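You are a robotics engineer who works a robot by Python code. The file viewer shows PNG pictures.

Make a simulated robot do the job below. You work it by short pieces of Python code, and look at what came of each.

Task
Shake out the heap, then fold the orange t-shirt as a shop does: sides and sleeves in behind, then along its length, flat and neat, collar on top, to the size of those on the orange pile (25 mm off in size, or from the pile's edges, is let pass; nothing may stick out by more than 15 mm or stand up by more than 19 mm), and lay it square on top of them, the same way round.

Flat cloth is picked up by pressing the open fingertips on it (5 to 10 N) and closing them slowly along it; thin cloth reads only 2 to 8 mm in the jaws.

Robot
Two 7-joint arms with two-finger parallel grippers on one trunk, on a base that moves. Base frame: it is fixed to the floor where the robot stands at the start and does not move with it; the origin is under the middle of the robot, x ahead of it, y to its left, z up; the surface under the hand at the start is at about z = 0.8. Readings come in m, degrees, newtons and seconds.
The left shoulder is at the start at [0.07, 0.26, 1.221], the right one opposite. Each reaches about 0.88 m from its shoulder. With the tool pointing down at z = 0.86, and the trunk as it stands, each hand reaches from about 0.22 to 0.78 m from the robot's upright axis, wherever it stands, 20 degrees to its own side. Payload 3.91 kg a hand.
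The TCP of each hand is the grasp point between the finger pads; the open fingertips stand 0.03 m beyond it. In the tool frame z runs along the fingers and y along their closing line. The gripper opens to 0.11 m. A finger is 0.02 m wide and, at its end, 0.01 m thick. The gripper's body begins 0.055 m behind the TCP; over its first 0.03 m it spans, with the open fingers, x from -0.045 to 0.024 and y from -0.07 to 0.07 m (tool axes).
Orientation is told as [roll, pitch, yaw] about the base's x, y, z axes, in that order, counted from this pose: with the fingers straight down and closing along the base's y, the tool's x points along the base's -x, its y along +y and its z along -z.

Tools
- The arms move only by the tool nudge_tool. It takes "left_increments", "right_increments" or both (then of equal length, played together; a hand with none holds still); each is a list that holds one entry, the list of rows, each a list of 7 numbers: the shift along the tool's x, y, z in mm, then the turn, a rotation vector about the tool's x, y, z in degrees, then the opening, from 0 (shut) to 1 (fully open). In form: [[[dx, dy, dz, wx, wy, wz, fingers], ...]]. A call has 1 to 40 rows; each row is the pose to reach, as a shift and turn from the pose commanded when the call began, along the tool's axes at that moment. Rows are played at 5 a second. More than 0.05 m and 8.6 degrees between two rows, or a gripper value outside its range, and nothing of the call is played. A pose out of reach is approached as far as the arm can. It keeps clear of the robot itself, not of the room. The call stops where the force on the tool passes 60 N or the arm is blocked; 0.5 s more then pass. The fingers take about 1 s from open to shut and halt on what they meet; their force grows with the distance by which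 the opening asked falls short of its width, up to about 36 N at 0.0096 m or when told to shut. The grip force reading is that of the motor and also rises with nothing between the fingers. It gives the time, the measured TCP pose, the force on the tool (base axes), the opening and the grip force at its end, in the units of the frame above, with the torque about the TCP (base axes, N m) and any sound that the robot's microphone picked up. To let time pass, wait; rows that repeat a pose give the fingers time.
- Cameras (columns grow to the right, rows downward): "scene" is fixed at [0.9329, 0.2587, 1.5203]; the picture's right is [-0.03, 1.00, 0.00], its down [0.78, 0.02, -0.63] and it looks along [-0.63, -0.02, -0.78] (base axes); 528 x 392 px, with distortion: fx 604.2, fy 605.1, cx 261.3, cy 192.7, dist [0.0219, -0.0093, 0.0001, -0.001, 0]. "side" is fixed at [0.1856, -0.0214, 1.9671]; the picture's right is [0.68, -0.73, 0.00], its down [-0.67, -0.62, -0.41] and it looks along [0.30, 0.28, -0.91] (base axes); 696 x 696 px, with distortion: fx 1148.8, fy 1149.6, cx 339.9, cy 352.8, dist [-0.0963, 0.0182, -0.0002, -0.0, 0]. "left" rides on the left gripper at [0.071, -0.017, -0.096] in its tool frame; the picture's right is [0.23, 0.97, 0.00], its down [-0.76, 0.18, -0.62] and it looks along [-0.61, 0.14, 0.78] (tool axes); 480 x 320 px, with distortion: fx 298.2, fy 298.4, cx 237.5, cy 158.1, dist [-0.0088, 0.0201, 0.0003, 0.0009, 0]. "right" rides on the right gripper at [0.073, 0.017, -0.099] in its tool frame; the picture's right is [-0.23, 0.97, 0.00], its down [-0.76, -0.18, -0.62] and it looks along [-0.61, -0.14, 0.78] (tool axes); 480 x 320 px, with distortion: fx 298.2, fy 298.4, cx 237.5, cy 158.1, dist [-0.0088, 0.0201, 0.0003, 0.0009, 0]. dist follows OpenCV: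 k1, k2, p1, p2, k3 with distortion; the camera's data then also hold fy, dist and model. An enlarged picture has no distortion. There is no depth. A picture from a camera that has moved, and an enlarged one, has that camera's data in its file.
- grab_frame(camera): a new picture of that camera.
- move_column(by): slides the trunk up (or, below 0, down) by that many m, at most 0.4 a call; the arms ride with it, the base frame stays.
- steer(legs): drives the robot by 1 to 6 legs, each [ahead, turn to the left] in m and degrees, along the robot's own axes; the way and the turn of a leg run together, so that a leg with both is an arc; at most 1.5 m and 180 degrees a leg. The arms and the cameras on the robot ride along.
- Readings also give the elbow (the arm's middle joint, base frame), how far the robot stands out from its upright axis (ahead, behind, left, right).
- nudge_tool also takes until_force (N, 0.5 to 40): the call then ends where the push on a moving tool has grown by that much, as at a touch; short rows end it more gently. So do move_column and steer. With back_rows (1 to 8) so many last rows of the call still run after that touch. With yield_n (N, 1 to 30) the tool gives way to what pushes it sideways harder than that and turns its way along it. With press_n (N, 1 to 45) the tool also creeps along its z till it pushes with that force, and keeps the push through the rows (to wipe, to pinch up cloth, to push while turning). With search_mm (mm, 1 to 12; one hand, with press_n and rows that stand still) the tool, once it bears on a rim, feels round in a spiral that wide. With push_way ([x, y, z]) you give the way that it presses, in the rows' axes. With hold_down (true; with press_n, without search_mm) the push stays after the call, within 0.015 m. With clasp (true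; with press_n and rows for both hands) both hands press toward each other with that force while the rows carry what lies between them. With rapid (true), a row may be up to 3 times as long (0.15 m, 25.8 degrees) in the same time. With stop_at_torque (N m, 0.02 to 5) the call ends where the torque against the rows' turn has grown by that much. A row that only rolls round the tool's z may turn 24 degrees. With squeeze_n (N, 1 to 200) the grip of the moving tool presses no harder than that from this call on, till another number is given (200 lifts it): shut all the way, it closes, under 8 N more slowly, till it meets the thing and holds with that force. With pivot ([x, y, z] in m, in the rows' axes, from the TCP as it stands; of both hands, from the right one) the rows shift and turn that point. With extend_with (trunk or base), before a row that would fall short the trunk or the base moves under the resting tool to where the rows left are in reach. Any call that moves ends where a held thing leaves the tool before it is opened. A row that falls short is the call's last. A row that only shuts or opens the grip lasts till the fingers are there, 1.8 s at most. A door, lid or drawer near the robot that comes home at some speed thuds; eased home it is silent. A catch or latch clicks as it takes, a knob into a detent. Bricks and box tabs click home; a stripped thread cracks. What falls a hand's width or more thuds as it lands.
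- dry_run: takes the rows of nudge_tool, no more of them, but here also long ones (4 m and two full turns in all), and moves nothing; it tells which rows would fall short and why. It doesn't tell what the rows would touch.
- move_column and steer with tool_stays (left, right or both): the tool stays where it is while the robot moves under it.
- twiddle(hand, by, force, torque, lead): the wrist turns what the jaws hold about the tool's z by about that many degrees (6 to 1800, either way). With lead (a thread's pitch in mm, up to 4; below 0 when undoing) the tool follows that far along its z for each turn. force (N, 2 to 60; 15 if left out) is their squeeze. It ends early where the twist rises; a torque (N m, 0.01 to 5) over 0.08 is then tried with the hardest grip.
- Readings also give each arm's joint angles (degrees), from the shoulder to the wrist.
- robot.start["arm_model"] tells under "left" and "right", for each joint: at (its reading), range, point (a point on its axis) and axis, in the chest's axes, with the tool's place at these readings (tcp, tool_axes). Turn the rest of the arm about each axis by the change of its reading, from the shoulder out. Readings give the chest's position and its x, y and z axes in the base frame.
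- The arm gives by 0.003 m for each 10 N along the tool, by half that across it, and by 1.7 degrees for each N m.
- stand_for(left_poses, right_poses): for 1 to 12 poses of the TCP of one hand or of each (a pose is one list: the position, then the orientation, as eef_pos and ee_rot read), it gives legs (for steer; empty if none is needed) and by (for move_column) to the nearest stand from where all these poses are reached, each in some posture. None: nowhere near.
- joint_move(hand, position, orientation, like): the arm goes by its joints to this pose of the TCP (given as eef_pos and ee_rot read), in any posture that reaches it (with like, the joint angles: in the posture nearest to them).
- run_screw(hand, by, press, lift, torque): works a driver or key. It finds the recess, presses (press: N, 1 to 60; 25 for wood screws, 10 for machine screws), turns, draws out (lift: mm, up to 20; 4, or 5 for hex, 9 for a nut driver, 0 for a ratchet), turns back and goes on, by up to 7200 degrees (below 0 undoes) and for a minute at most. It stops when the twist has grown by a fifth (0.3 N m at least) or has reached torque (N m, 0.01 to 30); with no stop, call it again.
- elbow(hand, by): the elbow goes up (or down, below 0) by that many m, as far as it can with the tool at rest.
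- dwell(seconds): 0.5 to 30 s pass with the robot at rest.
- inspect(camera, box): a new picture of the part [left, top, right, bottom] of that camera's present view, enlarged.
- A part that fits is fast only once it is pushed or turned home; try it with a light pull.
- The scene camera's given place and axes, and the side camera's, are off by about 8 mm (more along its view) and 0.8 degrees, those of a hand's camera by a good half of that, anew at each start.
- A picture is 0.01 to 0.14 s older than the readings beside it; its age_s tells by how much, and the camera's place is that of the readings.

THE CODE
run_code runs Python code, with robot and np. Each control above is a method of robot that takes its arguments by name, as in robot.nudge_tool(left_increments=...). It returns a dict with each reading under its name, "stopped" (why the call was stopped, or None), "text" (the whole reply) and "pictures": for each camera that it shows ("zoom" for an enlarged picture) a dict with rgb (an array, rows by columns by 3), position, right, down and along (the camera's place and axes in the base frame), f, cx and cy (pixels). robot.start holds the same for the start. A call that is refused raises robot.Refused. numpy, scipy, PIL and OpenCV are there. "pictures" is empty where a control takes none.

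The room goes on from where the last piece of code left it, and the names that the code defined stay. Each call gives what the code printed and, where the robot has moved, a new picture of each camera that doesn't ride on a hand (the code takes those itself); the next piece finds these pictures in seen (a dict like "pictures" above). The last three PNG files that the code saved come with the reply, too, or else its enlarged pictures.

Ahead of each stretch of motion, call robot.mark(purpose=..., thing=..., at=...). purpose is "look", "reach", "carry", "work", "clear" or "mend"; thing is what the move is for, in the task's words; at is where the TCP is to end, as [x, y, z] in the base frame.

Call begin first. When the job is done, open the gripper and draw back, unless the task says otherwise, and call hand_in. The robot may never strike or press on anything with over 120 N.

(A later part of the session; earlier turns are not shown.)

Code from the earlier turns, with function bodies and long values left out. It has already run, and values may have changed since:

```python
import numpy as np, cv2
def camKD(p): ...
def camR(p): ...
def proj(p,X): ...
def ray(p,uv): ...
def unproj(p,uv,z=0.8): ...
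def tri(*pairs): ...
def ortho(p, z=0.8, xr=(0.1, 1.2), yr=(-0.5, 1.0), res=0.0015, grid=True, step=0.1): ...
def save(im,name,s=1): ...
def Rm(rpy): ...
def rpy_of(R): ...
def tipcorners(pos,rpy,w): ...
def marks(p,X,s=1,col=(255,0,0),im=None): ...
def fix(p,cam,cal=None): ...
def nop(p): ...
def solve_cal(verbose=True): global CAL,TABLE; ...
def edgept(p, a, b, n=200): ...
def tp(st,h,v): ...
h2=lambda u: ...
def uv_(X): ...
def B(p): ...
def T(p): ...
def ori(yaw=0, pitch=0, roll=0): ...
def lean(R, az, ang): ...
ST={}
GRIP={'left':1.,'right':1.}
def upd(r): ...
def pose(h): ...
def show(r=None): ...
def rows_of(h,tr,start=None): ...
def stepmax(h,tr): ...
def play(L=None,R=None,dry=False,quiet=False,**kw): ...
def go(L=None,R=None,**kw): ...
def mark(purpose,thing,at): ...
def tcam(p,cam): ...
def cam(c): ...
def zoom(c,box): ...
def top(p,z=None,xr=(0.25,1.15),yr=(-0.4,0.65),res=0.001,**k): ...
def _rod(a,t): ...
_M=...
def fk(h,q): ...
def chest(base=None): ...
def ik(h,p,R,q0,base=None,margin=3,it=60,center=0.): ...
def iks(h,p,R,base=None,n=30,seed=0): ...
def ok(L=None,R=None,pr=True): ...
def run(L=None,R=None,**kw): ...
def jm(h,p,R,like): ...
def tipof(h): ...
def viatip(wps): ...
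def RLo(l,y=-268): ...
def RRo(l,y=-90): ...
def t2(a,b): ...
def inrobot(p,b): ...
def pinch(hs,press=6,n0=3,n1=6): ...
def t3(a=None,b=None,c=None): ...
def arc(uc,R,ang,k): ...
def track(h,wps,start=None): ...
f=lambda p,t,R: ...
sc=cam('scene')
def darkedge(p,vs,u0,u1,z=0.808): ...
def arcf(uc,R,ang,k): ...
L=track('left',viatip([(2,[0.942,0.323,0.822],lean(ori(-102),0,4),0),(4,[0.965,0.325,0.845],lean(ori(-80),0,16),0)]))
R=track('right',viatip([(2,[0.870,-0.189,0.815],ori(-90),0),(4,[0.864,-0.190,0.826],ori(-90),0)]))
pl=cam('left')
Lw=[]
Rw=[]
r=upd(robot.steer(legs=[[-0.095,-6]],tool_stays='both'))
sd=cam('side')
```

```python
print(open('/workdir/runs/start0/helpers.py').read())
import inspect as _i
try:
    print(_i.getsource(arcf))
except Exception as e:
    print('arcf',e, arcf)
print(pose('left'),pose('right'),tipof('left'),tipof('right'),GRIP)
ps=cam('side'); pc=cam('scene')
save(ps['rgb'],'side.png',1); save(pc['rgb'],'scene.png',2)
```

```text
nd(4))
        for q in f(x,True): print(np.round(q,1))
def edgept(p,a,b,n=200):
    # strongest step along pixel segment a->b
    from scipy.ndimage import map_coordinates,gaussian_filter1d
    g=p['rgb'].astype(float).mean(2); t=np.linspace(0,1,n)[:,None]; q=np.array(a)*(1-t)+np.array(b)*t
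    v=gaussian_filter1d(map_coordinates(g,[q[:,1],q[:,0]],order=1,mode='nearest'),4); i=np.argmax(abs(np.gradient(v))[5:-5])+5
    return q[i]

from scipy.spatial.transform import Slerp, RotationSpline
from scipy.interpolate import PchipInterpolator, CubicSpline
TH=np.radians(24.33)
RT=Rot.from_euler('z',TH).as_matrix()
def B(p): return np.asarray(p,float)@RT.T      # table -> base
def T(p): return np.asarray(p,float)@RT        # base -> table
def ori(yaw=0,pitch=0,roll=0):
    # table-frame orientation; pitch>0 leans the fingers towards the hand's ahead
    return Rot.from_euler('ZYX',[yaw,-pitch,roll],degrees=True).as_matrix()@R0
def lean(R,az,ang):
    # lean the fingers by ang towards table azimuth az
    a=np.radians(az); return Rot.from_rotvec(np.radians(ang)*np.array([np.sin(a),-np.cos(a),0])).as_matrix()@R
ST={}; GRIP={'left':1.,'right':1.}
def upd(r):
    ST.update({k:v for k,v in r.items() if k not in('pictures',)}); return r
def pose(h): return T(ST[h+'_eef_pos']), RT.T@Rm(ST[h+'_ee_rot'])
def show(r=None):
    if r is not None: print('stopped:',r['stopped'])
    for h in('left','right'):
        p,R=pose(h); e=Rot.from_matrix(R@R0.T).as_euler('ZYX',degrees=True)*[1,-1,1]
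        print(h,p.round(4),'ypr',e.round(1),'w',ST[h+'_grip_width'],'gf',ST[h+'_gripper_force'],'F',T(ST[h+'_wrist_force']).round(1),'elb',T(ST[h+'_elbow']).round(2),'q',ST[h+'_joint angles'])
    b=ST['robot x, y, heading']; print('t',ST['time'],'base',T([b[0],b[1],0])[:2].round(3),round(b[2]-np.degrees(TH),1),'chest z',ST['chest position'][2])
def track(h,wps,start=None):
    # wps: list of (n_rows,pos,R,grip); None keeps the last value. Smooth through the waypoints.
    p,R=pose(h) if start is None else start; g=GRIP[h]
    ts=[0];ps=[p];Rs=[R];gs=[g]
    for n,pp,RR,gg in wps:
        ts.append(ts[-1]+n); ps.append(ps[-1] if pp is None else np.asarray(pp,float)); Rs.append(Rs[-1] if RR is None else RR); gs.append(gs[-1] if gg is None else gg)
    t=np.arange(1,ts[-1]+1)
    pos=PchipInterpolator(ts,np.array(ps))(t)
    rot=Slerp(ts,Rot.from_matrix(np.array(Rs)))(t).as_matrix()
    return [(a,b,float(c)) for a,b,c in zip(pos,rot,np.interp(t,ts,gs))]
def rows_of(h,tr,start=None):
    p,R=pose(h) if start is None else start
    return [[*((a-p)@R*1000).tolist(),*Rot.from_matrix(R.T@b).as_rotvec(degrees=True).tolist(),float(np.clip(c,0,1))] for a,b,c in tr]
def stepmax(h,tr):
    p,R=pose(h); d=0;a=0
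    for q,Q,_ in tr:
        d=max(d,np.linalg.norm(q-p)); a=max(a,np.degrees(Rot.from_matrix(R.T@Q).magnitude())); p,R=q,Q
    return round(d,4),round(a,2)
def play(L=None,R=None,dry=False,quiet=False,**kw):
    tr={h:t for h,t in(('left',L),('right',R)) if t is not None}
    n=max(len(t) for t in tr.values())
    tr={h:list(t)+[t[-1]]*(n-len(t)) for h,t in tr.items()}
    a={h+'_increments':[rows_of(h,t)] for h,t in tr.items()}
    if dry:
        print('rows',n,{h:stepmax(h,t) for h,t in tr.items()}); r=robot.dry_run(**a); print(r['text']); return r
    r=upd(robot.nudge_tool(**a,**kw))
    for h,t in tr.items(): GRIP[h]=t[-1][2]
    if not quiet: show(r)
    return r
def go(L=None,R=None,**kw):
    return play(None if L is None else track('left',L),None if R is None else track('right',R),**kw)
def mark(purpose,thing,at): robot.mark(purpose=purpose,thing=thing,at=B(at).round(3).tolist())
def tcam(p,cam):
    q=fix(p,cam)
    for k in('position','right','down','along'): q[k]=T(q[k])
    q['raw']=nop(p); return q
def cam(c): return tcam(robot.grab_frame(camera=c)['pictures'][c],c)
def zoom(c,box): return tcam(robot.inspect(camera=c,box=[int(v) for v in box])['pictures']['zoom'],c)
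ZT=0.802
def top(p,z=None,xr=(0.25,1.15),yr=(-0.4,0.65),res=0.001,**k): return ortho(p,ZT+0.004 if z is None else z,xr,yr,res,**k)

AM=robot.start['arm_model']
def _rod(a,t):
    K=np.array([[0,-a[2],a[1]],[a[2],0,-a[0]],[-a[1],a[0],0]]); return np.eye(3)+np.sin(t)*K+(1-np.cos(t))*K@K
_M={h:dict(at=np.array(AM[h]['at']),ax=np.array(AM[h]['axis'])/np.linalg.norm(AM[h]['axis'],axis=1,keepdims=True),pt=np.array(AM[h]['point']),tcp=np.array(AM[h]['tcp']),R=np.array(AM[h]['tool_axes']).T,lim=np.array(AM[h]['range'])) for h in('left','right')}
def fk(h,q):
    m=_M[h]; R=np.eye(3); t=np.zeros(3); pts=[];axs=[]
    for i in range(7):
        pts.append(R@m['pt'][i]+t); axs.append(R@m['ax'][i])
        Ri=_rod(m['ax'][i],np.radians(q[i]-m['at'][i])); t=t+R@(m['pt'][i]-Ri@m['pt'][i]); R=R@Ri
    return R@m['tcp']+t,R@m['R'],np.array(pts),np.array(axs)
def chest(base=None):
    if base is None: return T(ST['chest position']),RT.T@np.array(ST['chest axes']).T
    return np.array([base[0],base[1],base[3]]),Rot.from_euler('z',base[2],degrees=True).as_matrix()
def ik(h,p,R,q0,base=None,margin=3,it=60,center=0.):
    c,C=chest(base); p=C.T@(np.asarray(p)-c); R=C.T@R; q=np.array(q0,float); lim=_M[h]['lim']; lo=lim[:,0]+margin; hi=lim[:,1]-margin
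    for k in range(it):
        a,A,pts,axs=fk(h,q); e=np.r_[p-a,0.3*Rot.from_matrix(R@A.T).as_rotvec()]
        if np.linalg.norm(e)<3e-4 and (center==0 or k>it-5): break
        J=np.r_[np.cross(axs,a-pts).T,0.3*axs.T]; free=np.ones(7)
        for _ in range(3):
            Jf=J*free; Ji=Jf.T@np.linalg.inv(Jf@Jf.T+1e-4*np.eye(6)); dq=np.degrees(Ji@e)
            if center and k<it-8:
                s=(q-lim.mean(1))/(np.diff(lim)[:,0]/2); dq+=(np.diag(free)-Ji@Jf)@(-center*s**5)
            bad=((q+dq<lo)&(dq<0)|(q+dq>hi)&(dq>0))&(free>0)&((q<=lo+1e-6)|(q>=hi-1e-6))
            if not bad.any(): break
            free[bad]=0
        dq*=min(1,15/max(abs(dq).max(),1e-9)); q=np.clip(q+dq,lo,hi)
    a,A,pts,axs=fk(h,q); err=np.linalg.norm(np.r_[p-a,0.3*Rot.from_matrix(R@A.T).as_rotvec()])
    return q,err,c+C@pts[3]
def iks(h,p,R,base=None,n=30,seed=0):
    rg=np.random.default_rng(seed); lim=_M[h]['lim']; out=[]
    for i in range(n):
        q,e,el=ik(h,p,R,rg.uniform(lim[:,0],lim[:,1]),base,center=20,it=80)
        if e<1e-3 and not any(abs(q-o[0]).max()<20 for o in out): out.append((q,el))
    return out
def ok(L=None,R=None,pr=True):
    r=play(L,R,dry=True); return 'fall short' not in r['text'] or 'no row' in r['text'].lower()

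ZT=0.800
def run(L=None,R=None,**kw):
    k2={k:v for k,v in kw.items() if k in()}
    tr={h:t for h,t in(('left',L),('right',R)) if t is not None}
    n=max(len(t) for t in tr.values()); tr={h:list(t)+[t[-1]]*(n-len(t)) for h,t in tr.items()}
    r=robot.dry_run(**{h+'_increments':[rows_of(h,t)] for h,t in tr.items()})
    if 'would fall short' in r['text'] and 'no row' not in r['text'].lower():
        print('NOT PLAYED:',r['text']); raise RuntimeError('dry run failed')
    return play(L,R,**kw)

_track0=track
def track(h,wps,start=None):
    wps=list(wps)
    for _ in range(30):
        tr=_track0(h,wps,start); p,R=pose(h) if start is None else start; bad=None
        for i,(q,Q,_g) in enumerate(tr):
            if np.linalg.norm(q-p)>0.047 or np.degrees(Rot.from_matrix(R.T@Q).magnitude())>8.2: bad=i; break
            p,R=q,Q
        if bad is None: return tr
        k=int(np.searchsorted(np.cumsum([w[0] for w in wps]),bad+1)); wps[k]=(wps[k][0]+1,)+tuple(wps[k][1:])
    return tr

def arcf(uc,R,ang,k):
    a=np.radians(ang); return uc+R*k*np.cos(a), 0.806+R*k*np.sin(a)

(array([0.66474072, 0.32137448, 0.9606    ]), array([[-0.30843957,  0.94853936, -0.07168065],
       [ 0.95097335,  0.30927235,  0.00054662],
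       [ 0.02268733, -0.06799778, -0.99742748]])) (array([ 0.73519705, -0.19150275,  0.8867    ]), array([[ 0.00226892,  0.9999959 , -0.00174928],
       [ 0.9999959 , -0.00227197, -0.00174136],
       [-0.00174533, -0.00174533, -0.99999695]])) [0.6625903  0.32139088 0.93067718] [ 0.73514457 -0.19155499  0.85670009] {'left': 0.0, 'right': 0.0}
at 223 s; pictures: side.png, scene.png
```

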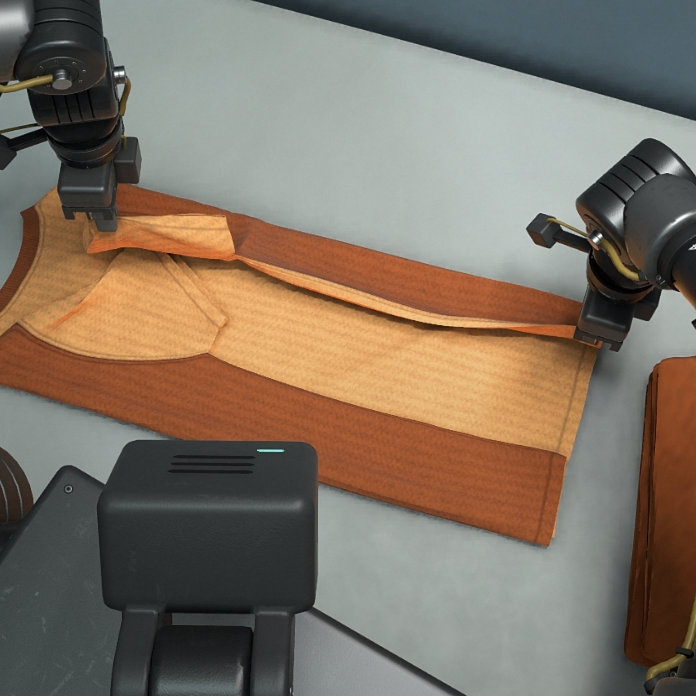

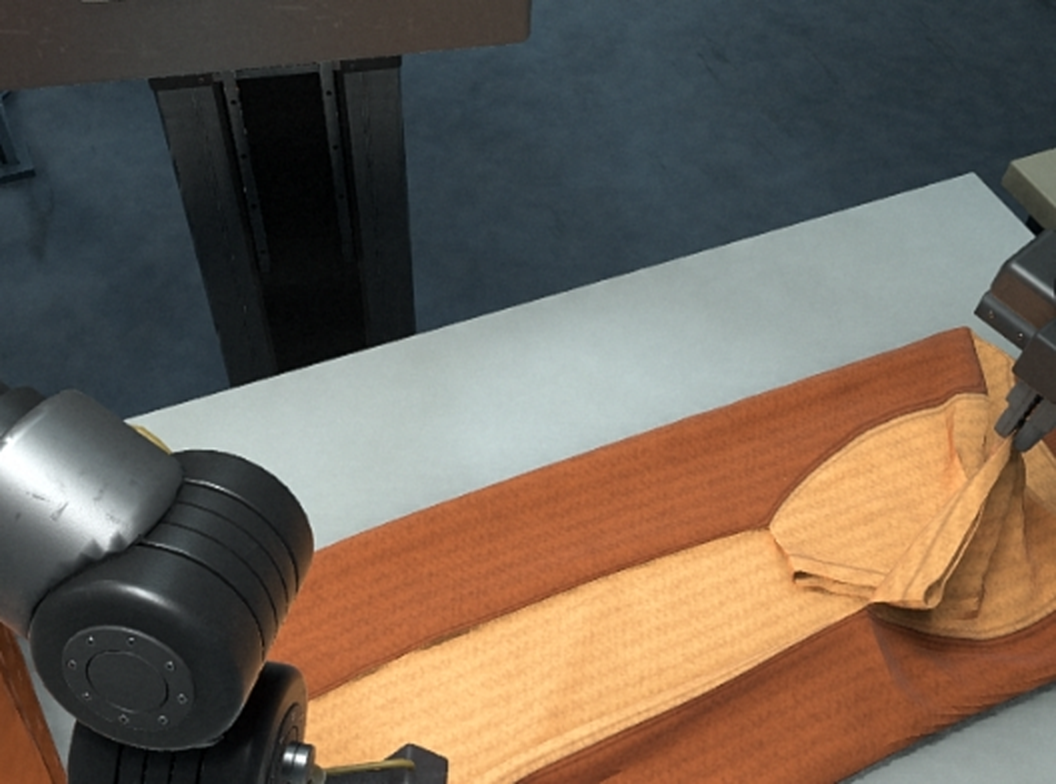

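```python
u1,z1=arcf(0.770,0.197,160,0.92); u2,z2=arcf(0.782,0.080,160,0.93)
print(u1,z1,u2,z2)
RL1=lean(ori(-64),0,2); RL2=lean(ori(-60),0,6)
Lw=viatip([(3,[u1,0.322,z1],RL1,None),(3,[0.583,0.322,0.830],RL2,None)])
Rw=viatip([(3,[u2,-0.191,z2],ori(-90),None),(3,[0.706,-0.191,0.819],ori(-90),None)])
print(Lw,Rw)
L=track('left',Lw); R=track('right',Rw)
play(L,R,dry=True)
```

```text
0.599690109408762 0.8679877307763443 0.7120868690135285 0.8314462986634298
[(3, array([0.59881762, 0.322     , 0.8929725 ]), array([[-0.4381041 ,  0.89824653,  0.0348995 ],
       [ 0.89879405,  0.43837115,  0.        ],
       [-0.01529893,  0.03136746, -0.99939083]]), None), (3, array([0.58038679, 0.322     , 0.85486305]), array([[-0.49726095,  0.86128123,  0.10452846],
       [ 0.8660254 ,  0.5       ,  0.        ],
       [-0.05226423,  0.0905243 , -0.9945219 ]]), None)] [(3, array([ 0.71208687, -0.191     ,  0.8564463 ]), array([[-0.,  1.,  0.],
       [ 1.,  0.,  0.],
       [ 0.,  0., -1.]]), None), (3, array([ 0.706, -0.191,  0.844]), array([[-0.,  1.,  0.],
       [ 1.,  0.,  0.],
       [ 0.,  0., -1.]]), None)]
rows 6 {'left': (np.float64(0.0385), np.float64(3.35)), 'right': (np.float64(0.0159), np.float64(0.06))}
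every row is in reach
at 223 s; pictures: scene, side
```

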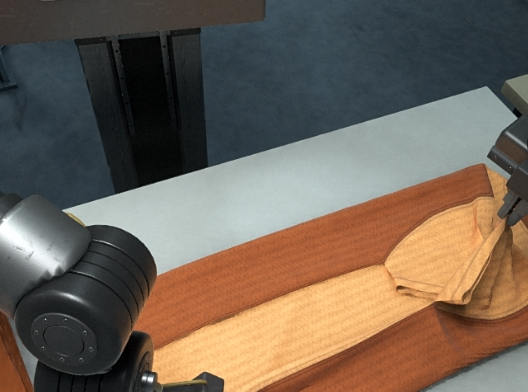

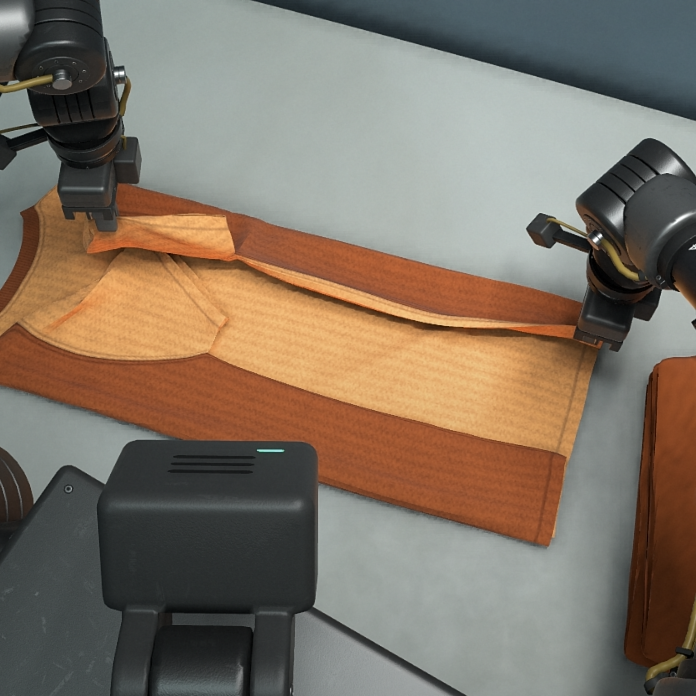

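```python
mark('work','far side and sleeve of the orange t-shirt',[0.58,0.322,0.855])
r=run(L,R)
ps=cam('side'); save(top(ps,z=0.806,xr=(0.4,0.95),yr=(-0.35,0.55)),'top.png',1.3)
print(darkedge(ps,[-0.15,-0.1,0,0.1,0.2,0.3,0.4],0.45,0.9,0.806))
save(cam('left')['rgb'],'l.png',2);save(cam('right')['rgb'],'r.png',2)
```

```text
stopped: None
left [0.5801 0.3227 0.8547] ypr [-60.2   2.8   5.1] w 0.0029 gf 5.1 F [ 0.1 -0.2  0.2] elb [0.5  0.53 1.22] q [95.6, 68.8, -125.0, 130.1, -63.0, -22.4, 97.8]
right [ 0.7057 -0.1906  0.8436] ypr [-90.1   0.1  -0.1] w 0.0027 gf 7.8 F [ 0.9 -0.5  0.7] elb [ 0.55 -0.33  1.21] q [91.0, -0.3, -120.8, 69.1, -61.3, 11.5, -119.5]
t 224.6 base [ 0.154 -0.015] -11.7 chest z 1.2222
[(-0.15, np.float64(0.5085), np.float64(0.855)), (-0.1, np.float64(0.5065), np.float64(0.7905)), (0, np.float64(0.5035), np.float64(0.7865)), (0.1, np.float64(0.5295), np.float64(0.781)), (0.2, np.float64(0.5015), np.float64(0.7755)), (0.3, np.float64(0.501), np.float64(0.777)), (0.4, np.float64(0.497), np.float64(0.7765))]
at 225 s; pictures: scene, side, top.png, l.png, r.png
```

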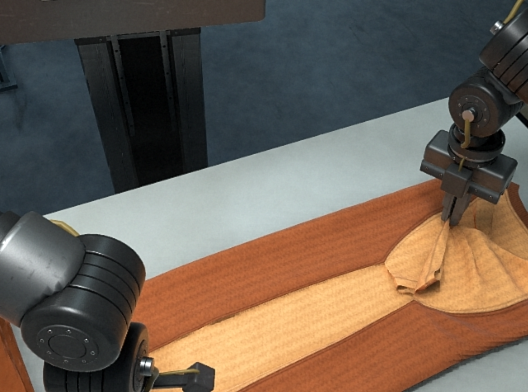

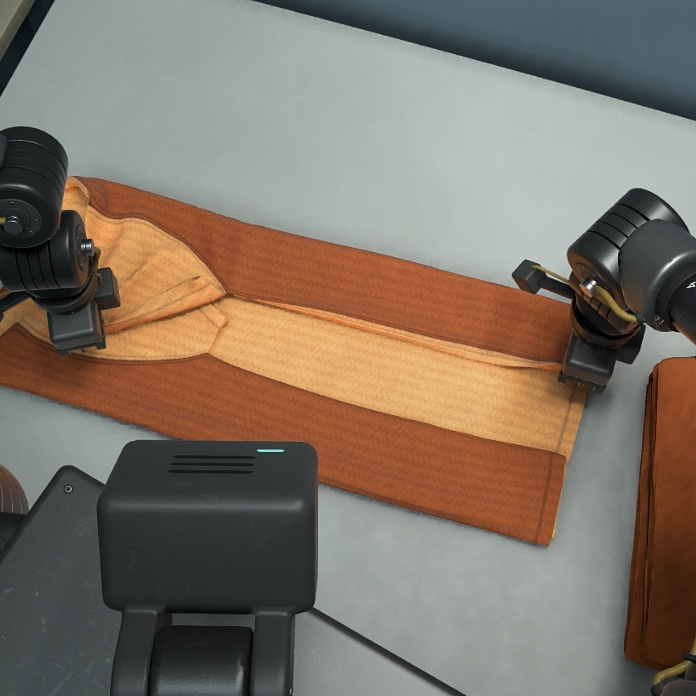

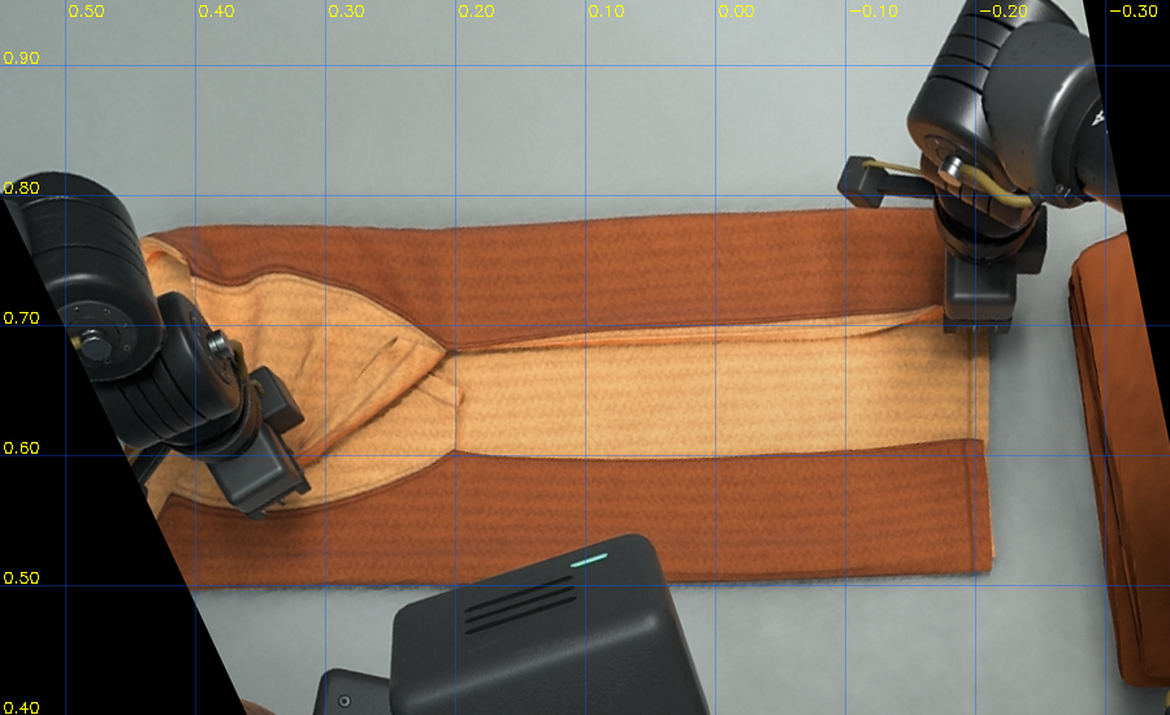

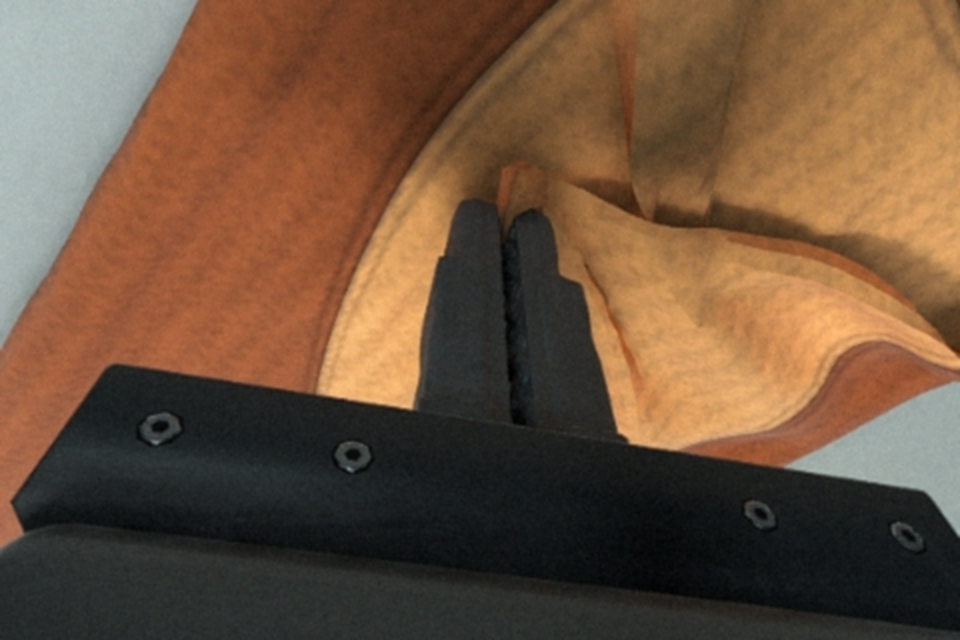

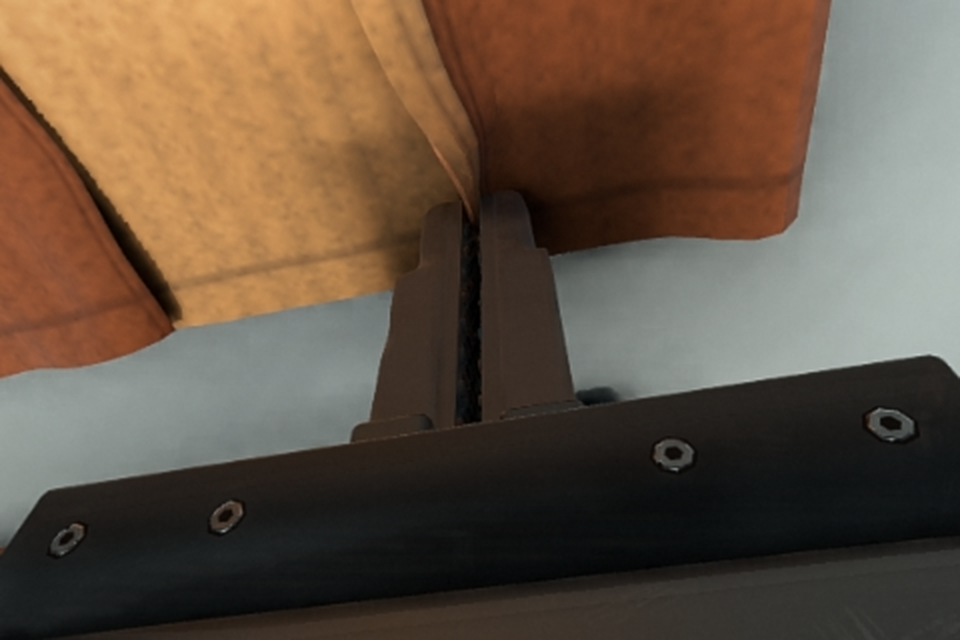

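```python
z1=zoom('scene',[360,170,528,330]); save(z1['rgb'],'z1.png',1)
z2=zoom('side',[20,160,260,400]); save(z2['rgb'],'z2.png',1)
print(z1['rgb'].shape,z2['rgb'].shape)
save(top(z1,z=0.812,xr=(0.45,0.82),yr=(0.1,0.52),res=0.0005,step=0.05),'t.png',1)
```

```text
(393, 528, 3) (696, 696, 3)
at 225 s; pictures: z1.png, z2.png, t.png
```

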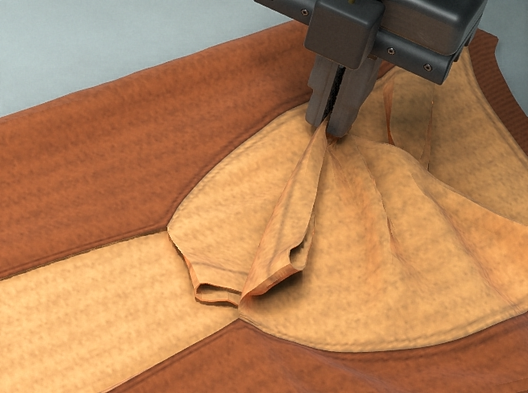

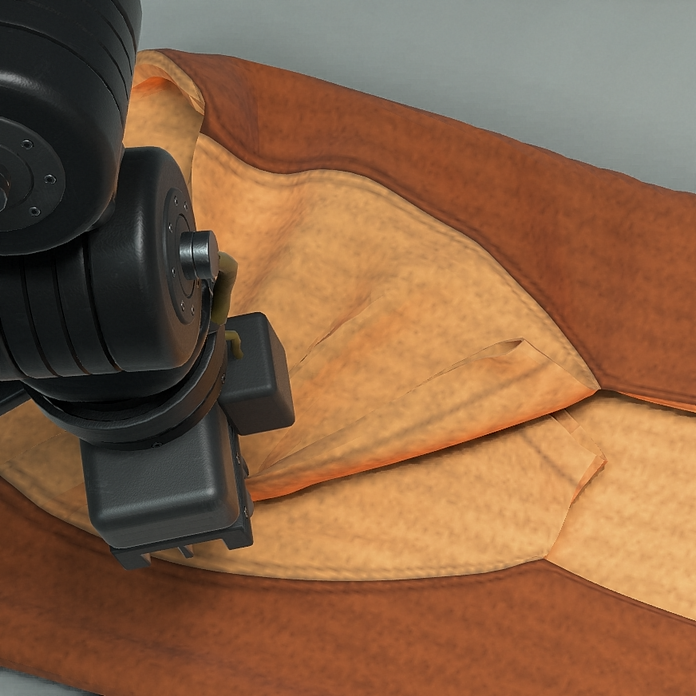

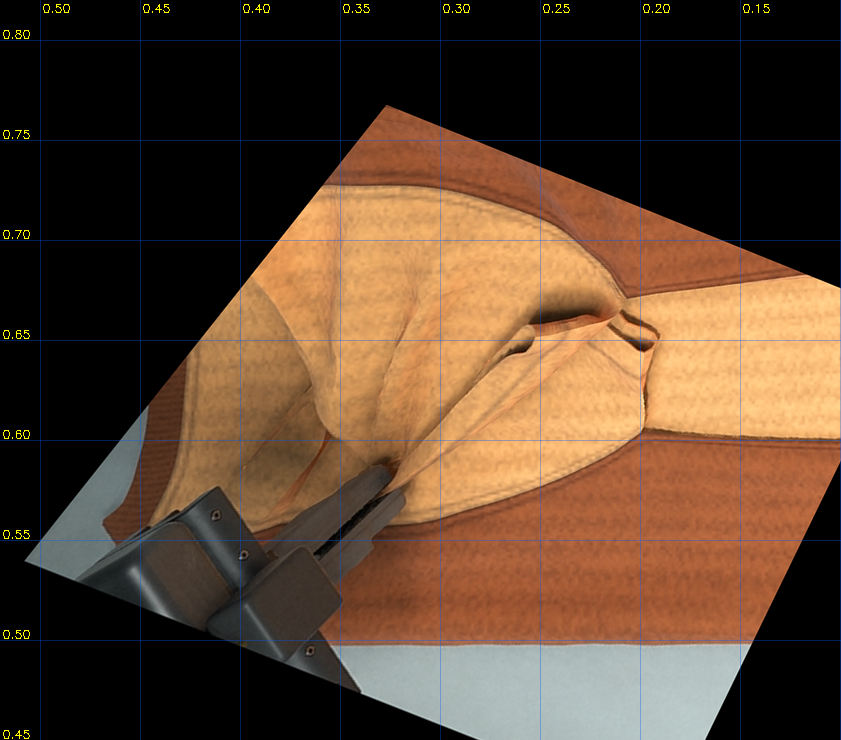

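```python
print('corner',tri((z1,(305,268)),(z2,(521,341))))
print('armpit',tri((z1,(240,319)),(z2,(600,389))))
print('near armpit',tri((z1,(167,231)),(z2,(547,559))))
print('near cuff corner',tri((z1,(197,300)),(z2,(604,460))))
pl=cam('left')
z3=zoom('scene',[420,140,528,330]); save(z3['rgb'],'z3.png',1.6)
z4=zoom('scene',[380,230,460,310]); save(z4['rgb'],'z4.png',1.6)
pr=cam('right'); 
zr=zoom('right',[0,0,480,320]);save(zr['rgb'],'zr.png',1.5)
```

```text
corner (array([0.67231477, 0.23472836, 0.84771361]), [0.0031976122762589826, 0.003197612276259062])
armpit (array([0.67445518, 0.20358903, 0.81812659]), [0.00036902736089380075, 0.0003690273608938236])
near armpit (array([0.60447401, 0.20040488, 0.80634354]), [0.0005566495972042694, 0.000556649597204227])
near cuff corner (array([0.65068386, 0.19365143, 0.80681781]), [8.25610877276053e-05, 8.256108772766778e-05])
at 225 s; pictures: z3.png, z4.png, zr.png
```

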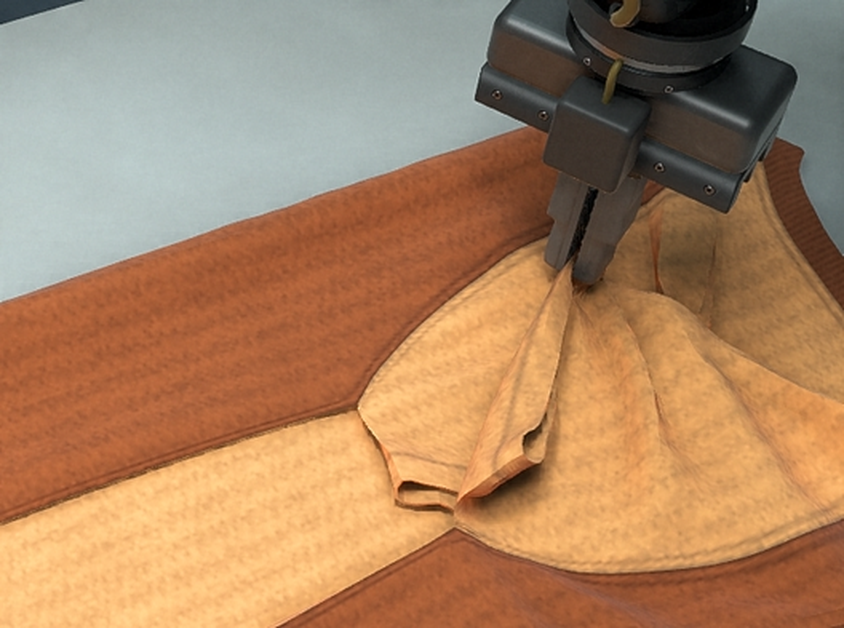

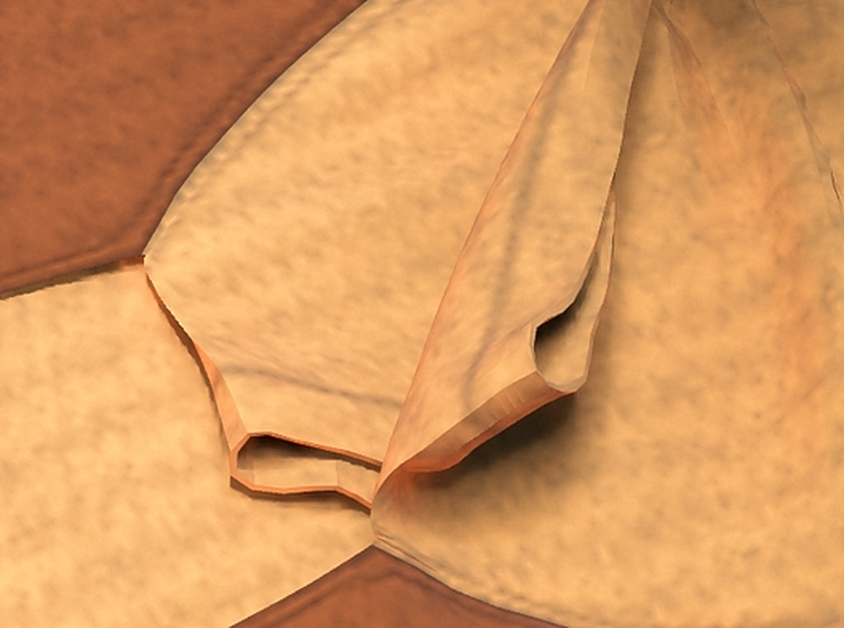

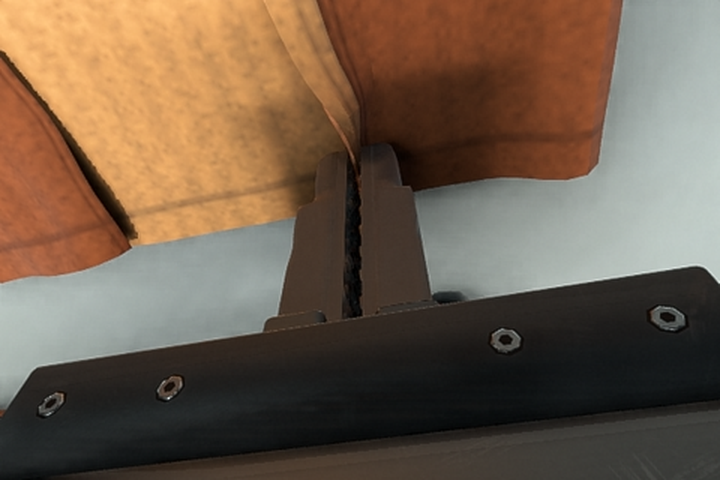

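```python
for ang in (25,35,45):
    Rl=lean(ori(-55),35,ang)
    Lw=viatip([(5,[0.574,0.315,0.828],Rl,None)])
    q,e,el=ik('left',Lw[0][1],Rl,ST['left_joint angles'],center=15,it=80)
    print(ang,q.round(0),round(e,4),el.round(2))
    L=track('left',Lw); 
    r=robot.dry_run(left_increments=[rows_of('left',L)]); print(r['text'])
print(_M['left']['lim'],_M['right']['lim'])
```

```text
25 [  95.   41. -144.  141.  -76.  -50.  151.] 0.001 [0.62 0.39 1.22]
every row is in reach
35 [  93.   40. -144.  141.  -81.  -56.  155.] 0.0382 [0.62 0.39 1.21]
left hand would fall short: row 5 (row 5: joint 3, 4, 5 at its end (1 is at the shoulder); short by 0.006 m and 6.0 degrees; another posture of the arm reaches the last pose; with extend_with the robot looks for a place from which the rows are in reach)
45 [  91.   48. -144.  141.  -81.  -66.  148.] 0.0827 [0.59 0.43 1.2 ]
left hand would fall short: row 4, 5 (row 4: joint 3, 4, 5 at its end (1 is at the shoulder); short by 0.007 m and 8.0 degrees; another posture of the arm reaches the last pose; with extend_with the robot looks for a place from which the rows are in reach)
[[ -66.  170.]
 [ -23.  147.]
 [-147.  147.]
 [   2.  144.]
 [ -84.   84.]
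 [-115.  115.]
 [-172.  172.]] [[ -66.  170.]
 [ -23.  147.]
 [-147.  147.]
 [   2.  144.]
 [ -84.   84.]
 [-115.  115.]
 [-172.  172.]]
at 225 s; pictures: scene, side
```

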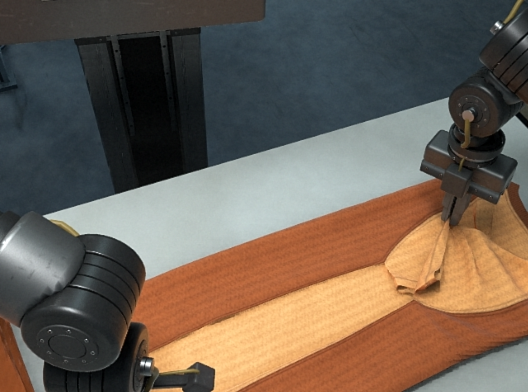

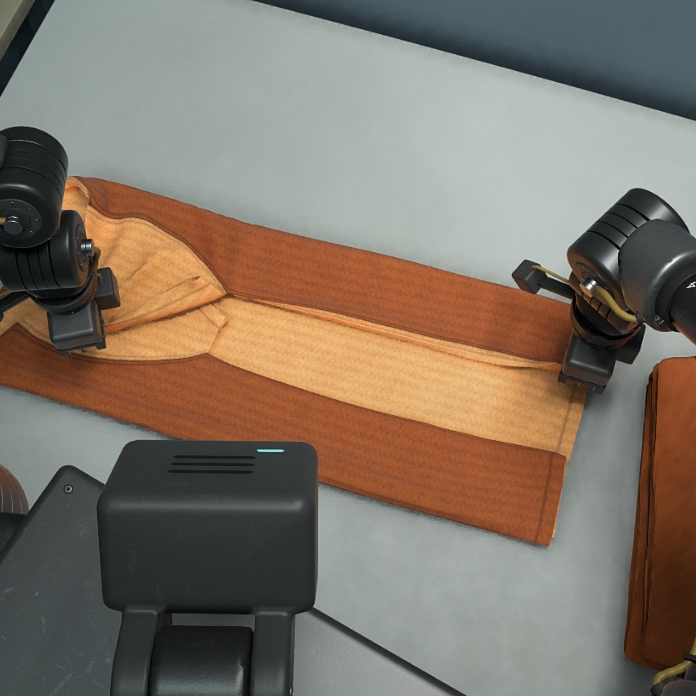

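```python
print({k:v for k,v in ST.items() if k not in ('text',)})
print(ST['text'])
Rl=lean(ori(-55),35,42); pL=viatip([(5,[0.574,0.315,0.828],Rl,None)])[0][1]
pR=np.array([0.697,-0.191,0.842])
for base in [(0.154,-0.014,-11.7,1.30),(0.154,-0.014,-11.7,1.36),(0.10,-0.003,-11.7,1.222),(0.10,-0.01,0,1.222),(0.154,-0.014,5,1.222),(0.154,-0.014,12,1.222)]:
    q,e,el=ik('left',pL,Rl,ST['left_joint angles'],base=base,center=15,it=80)
    q2,e2,el2=ik('right',pR,ori(-90),ST['right_joint angles'],base=base,center=15,it=80)
    print(base,q.round(0),round(e,4),'|',q2.round(0),round(e2,4))
```

```text
{'stopped': None, 'time': 224.6, 'left_eef_pos': [0.3956, 0.533, 0.8547], 'left_ee_rot': [5.1, -2.8, -35.9], 'left_wrist_force': [0.2, -0.1, 0.2], 'left_moment': [-0.02, -0.01, -0.01], 'left_grip_width': 0.0029, 'left_gripper_force': 5.1, 'left_joint angles': [95.6, 68.8, -125.0, 130.1, -63.0, -22.4, 97.8], 'left_elbow': [0.24, 0.689, 1.22], 'right_eef_pos': [0.7215, 0.1171, 0.8436], 'right_ee_rot': [-0.1, -0.1, -65.8], 'right_wrist_force': [1.0, -0.1, 0.7], 'right_moment': [0.01, 0.1, 0.02], 'right_grip_width': 0.0027, 'right_gripper_force': 7.8, 'right_joint angles': [91.0, -0.3, -120.8, 69.1, -61.3, 11.5, -119.5], 'right_elbow': [0.635, -0.079, 1.213], 'trunk travel left (down, up)': [-0.732, 0.208], 'robot x, y, heading': [0.1465, 0.0503, 12.6], 'stands out': [0.64, 0.28, 0.68, 0.33], 'chest position': [0.1468, 0.0493, 1.2222], 'chest axes': [[0.9758, 0.2187, -0.0001], [-0.2187, 0.9758, -0.0003], [0.0001, 0.0003, 1.0]], 'arm_model': {'left': {'at': [-25.49, 124.38, 14.68, 118.42, -61.89, 19.86, 135.63], 'range': [[-66.0, 170.0], [-23.0, 147.0], [-147.0, 147.0], [2.0, 144.0], [-84.0, 84.0], [-115.0, 115.0], [-172.0, 172.0]], 'point': [[0.0698, 0.1875, 0.0001], [0.0698, 0.2599,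 0.0001], [0.0974, 0.3535, 0.058], [0.1916, 0.5677, 0.1861], [0.3822, 0.4677, 0.0939], [0.4011, 0.4862, 0.021], [0.4011, 0.4862, -0.034]], 'axis': [[0.0, -1.0, -0.0002], [0.9028, 0.0001, -0.4301], [-0.2429, -0.8251, -0.51], [-0.1147, 0.5465, -0.8296], [-0.672, -0.6577, -0.3404], [-0.6993, 0.7148, -0.0003], [-0.0007, -0.0002, 1.0]], 'slides': [False, False, False, False, False, False, False], 'tcp': [0.4012, 0.4862, -0.169], 'tool_axes': [[-1.0, 0.0, -0.0007], [0.0, 1.0, 0.0002], [0.0007, 0.0002, -1.0]]}, 'right': {'at': [131.01, -10.12, -131.72, 103.83, -33.94, 29.21, -156.81], 'range': [[-66.0, 170.0], [-23.0, 147.0], [-147.0, 147.0], [2.0, 144.0], [-84.0, 84.0], [-115.0, 115.0], [-172.0, 172.0]], 'point': [[0.0698, -0.1881, 0.0], [0.0698, -0.2604, 0.0], [0.1541, -0.2405, 0.0734], [0.3613, -0.1712, 0.2263], [0.4211, -0.0046, 0.073], [0.4558, 0.0102, 0.0053], [0.4558, 0.0101, -0.0497]], 'axis': [[0.0, -1.0, -0.0002], [0.6563, 0.0002, -0.7545], [0.7428, 0.1755, 0.6461], [-0.5781, 0.6551, 0.4866], [0.802, 0.3461, 0.4868], [-0.3956, 0.9184, -0.0013], [-0.0007, -0.0017, -1.0]], 'slides': [False, False, False, False, False, False, False], 'tcp': [0.4557, 0.0099, -0.1847], 'tool_axes': [[-1.0, -0.0019, 0.0007], [-0.0019, 1.0, -0.0017], [-0.0007, -0.0017, -1.0]]}}, 'left hand out of reach, approached as far as the arm can': 'row 6 (row 6: joint 7 at its end (1 is at the shoulder); short by 0.037 m and 0.0 degrees)', 'right hand out of reach, approached as far as the arm can': 'row 6 (row 6: joint 7 at its end (1 is at the shoulder); short by 0.009 m and 0.0 degrees)', "left joints allow a turn about the tool's z of": [270.0, -70.0], "right joints allow a turn about the tool's z of": [300.0, -70.0], 'left_mean force': [-0.5, 0.21, 5.23], 'right_mean force': [0.48, 0.17, 5.24]}
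time: 224.6
left_eef_pos: [0.3956, 0.533, 0.8547]
left_ee_rot: [5.1, -2.8, -35.9]
left_wrist_force: [0.2, -0.1, 0.2]
left_moment: [-0.02, -0.01, -0.01]
left_grip_width: 0.0029
left_gripper_force: 5.1
left_joint angles: [95.6, 68.8, -125.0, 130.1, -63.0, -22.4, 97.8]
left_elbow: [0.24, 0.689, 1.22]
right_eef_pos: [0.7215, 0.1171, 0.8436]
right_ee_rot: [-0.1, -0.1, -65.8]
right_wrist_force: [1.0, -0.1, 0.7]
right_moment: [0.01, 0.1, 0.02]
right_grip_width: 0.0027
right_gripper_force: 7.8
right_joint angles: [91.0, -0.3, -120.8, 69.1, -61.3, 11.5, -119.5]
right_elbow: [0.635, -0.079, 1.213]
left joints allow a turn about the tool's z of: [270.0, -70.0]
right joints allow a turn about the tool's z of: [300.0, -70.0]
trunk travel left (down, up): [-0.732, 0.208]
robot x, y, heading: [0.1465, 0.0503, 12.6]
stands out: [0.64, 0.28, 0.68, 0.33]
chest position: [0.1468, 0.0493, 1.2222]
chest axes: [[0.9758, 0.2187, -0.0001], [-0.2187, 0.9758, -0.0003], [0.0001, 0.0003, 1.0]]
(0.154, -0.014, -11.7, 1.3) [  75.   28. -144.  122.  -81.  -61.  169.] 0.0655 | [  78.   -0. -114.   59.  -63.    2. -129.] 0.0
(0.154, -0.014, -11.7, 1.36) [  65.   25. -144.  111.  -81.  -67.  169.] 0.0435 | [  71.   -4. -116.   46.  -60.    2. -137.] 0.0
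(0.1, -0.003, -11.7, 1.222) [  94.   24. -144.  131.  -81.  -45.  169.] 0.0637 | [  88.   -5. -121.   49.  -64.   18. -132.] 0.0
(0.1, -0.01, 0, 1.222) [  93.   15. -144.  124.  -81.  -49.  156.] 0.0102 | [  89.   15. -115.   72.  -65.    7. -122.] 0.0
(0.154, -0.014, 5, 1.222) [  96.    4. -144.  131.  -81.  -42.  169.] 0.0455 | [  89.   27. -113.   94.  -67.   -3. -109.] 0.0
(0.154, -0.014, 12, 1.222) [  93.    1. -144.  124.  -81.  -48.  158.] 0.0084 | [  88.   38. -112.  102.  -68.   -6. -105.] 0.0
at 225 s; pictures: none, as the robot has not moved
```

```python
for yaw in (-55,-70,-85):
  for az in (-15,0,15,30):
    best=None
    for ang in (25,30,35,40,45):
        Rl=lean(ori(yaw),az,ang); pL=viatip([(5,[0.574,0.315,0.828],Rl,None)])[0][1]
        q,e,el=ik('left',pL,Rl,ST['left_joint angles'],center=15,it=80)
        if e<0.002: best=(ang,q.round(0),round(np.degrees(np.arctan(np.tan(np.radians(ang))*np.cos(np.radians(az-38)))),1))
    print(yaw,az,best)
```

```text
-55 -15 (45, array([  1.,  84., -74., 138.,  39., -43.,  16.]), np.float64(31.0))
-55 0 (45, array([-33.,  60., -24., 141.,  36., -60., -14.]), np.float64(38.2))
-55 15 None
-55 30 None
-70 -15 (45, array([  1.,  84., -74., 138.,  39., -43.,   1.]), np.float64(31.0))
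-70 0 (45, array([-33.,  60., -24., 141.,  36., -60., -29.]), np.float64(38.2))
-70 15 None
-70 30 None
-85 -15 (45, array([  1.,  84., -74., 138.,  39., -43., -14.]), np.float64(31.0))
-85 0 (45, array([-33.,  60., -24., 141.,  36., -60., -44.]), np.float64(38.2))
-85 15 None
-85 30 None
at 225 s; pictures: none, as the robot has not moved
```

```python
for yaw,az,ang in [(-60,0,35),(-60,0,42),(-65,15,35),(-65,15,40),(-70,20,32),(-60,30,30),(-75,15,40),(-60,-10,45)]:
    Rl=lean(ori(yaw),az,ang); L=track('left',viatip([(5,[0.574,0.315,0.828],Rl,None)]))
    r=robot.dry_run(left_increments=[rows_of('left',L)]); print(yaw,az,ang,r['text'][:200])
```

```text
-60 0 35 every row is in reach
-60 0 42 left hand would fall short: row 5 (row 5: the arm can't take that pose from this posture; short by 0.004 m and 6.0 degrees; another posture of the arm reaches the last pose; with extend_with the robot
-65 15 35 left hand would fall short: row 5 (row 5: joint 3, 4 at its end (1 is at the shoulder); short by 0.004 m and 4.0 degrees; another posture of the arm reaches the last pose; with extend_with the robot l
-65 15 40 left hand would fall short: row 5 (row 5: joint 3, 4, 5 at its end (1 is at the shoulder); short by 0.007 m and 8.0 degrees; another posture of the arm reaches the last pose; with extend_with the robo
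-70 20 32 every row is in reach
-60 30 30 every row is in reach
-75 15 40 left hand would fall short: row 5 (row 5: joint 3, 4, 5 at its end (1 is at the shoulder); short by 0.007 m and 9.0 degrees; another posture of the arm reaches the last pose; with extend_with the robo
-60 -10 45 every row is in reach
at 225 s; pictures: scene, side
```

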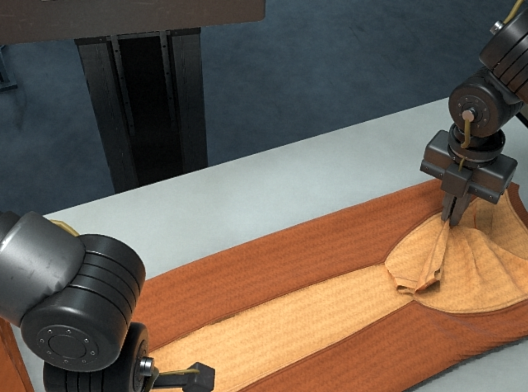

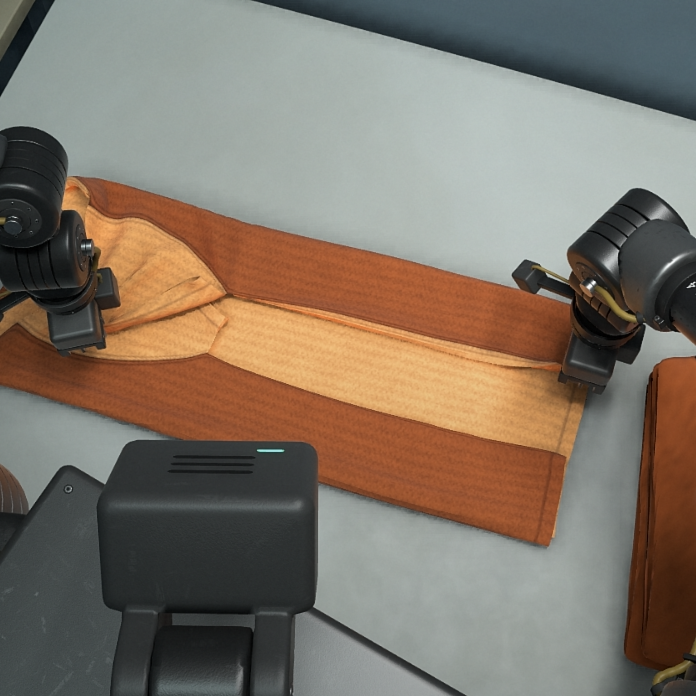

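```python
Rl=lean(ori(-62),25,30); Rr=lean(ori(-90),0,28)
L=track('left',viatip([(5,[0.572,0.312,0.826],Rl,None)]))
R=track('right',viatip([(5,[0.694,-0.191,0.820],Rr,None)]))
mark('work','far side and sleeve of the orange t-shirt',L[-1][0])
r=run(L,R)
ps=cam('side'); save(top(ps,z=0.806,xr=(0.4,0.95),yr=(-0.35,0.55)),'top.png',1.3)
print(darkedge(ps,[-0.15,-0.1,0,0.1,0.2,0.3,0.4],0.45,0.9,0.806))
z1=zoom('scene',[360,170,528,330]); save(z1['rgb'],'z1.png',1.6)
z2=zoom('side',[20,160,260,400]); save(z2['rgb'],'z2.png',1)
```

```text
stopped: None
left [0.562  0.3076 0.8488] ypr [-62.4   2.1  28.7] w 0.0029 gf 5.5 F [-0.3 -0.3  1. ] elb [0.63 0.37 1.2 ] q [90.9, 35.9, -147.8, 144.2, -83.5, -61.4, 159.7]
right [ 0.6827 -0.1909  0.843 ] ypr [-89.8  -0.1  28.1] w 0.0025 gf 8.0 F [ 0.7 -0.3  0. ] elb [ 0.53 -0.39  1.21] q [90.9, 8.6, -121.7, 99.8, -51.9, -31.6, -104.3]
t 226.5 base [ 0.154 -0.014] -11.7 chest z 1.2205
[(-0.15, np.float64(0.5085), np.float64(0.789)), (-0.1, np.float64(0.5065), np.float64(0.789)), (0, np.float64(0.503), np.float64(0.786)), (0.1, np.float64(0.5275), np.float64(0.78)), (0.2, np.float64(0.501), np.float64(0.775)), (0.3, np.float64(0.502), np.float64(0.7755)), (0.4, np.float64(0.528), np.float64(0.7735))]
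at 228 s; pictures: scene, side, top.png, z1.png, z2.png
```

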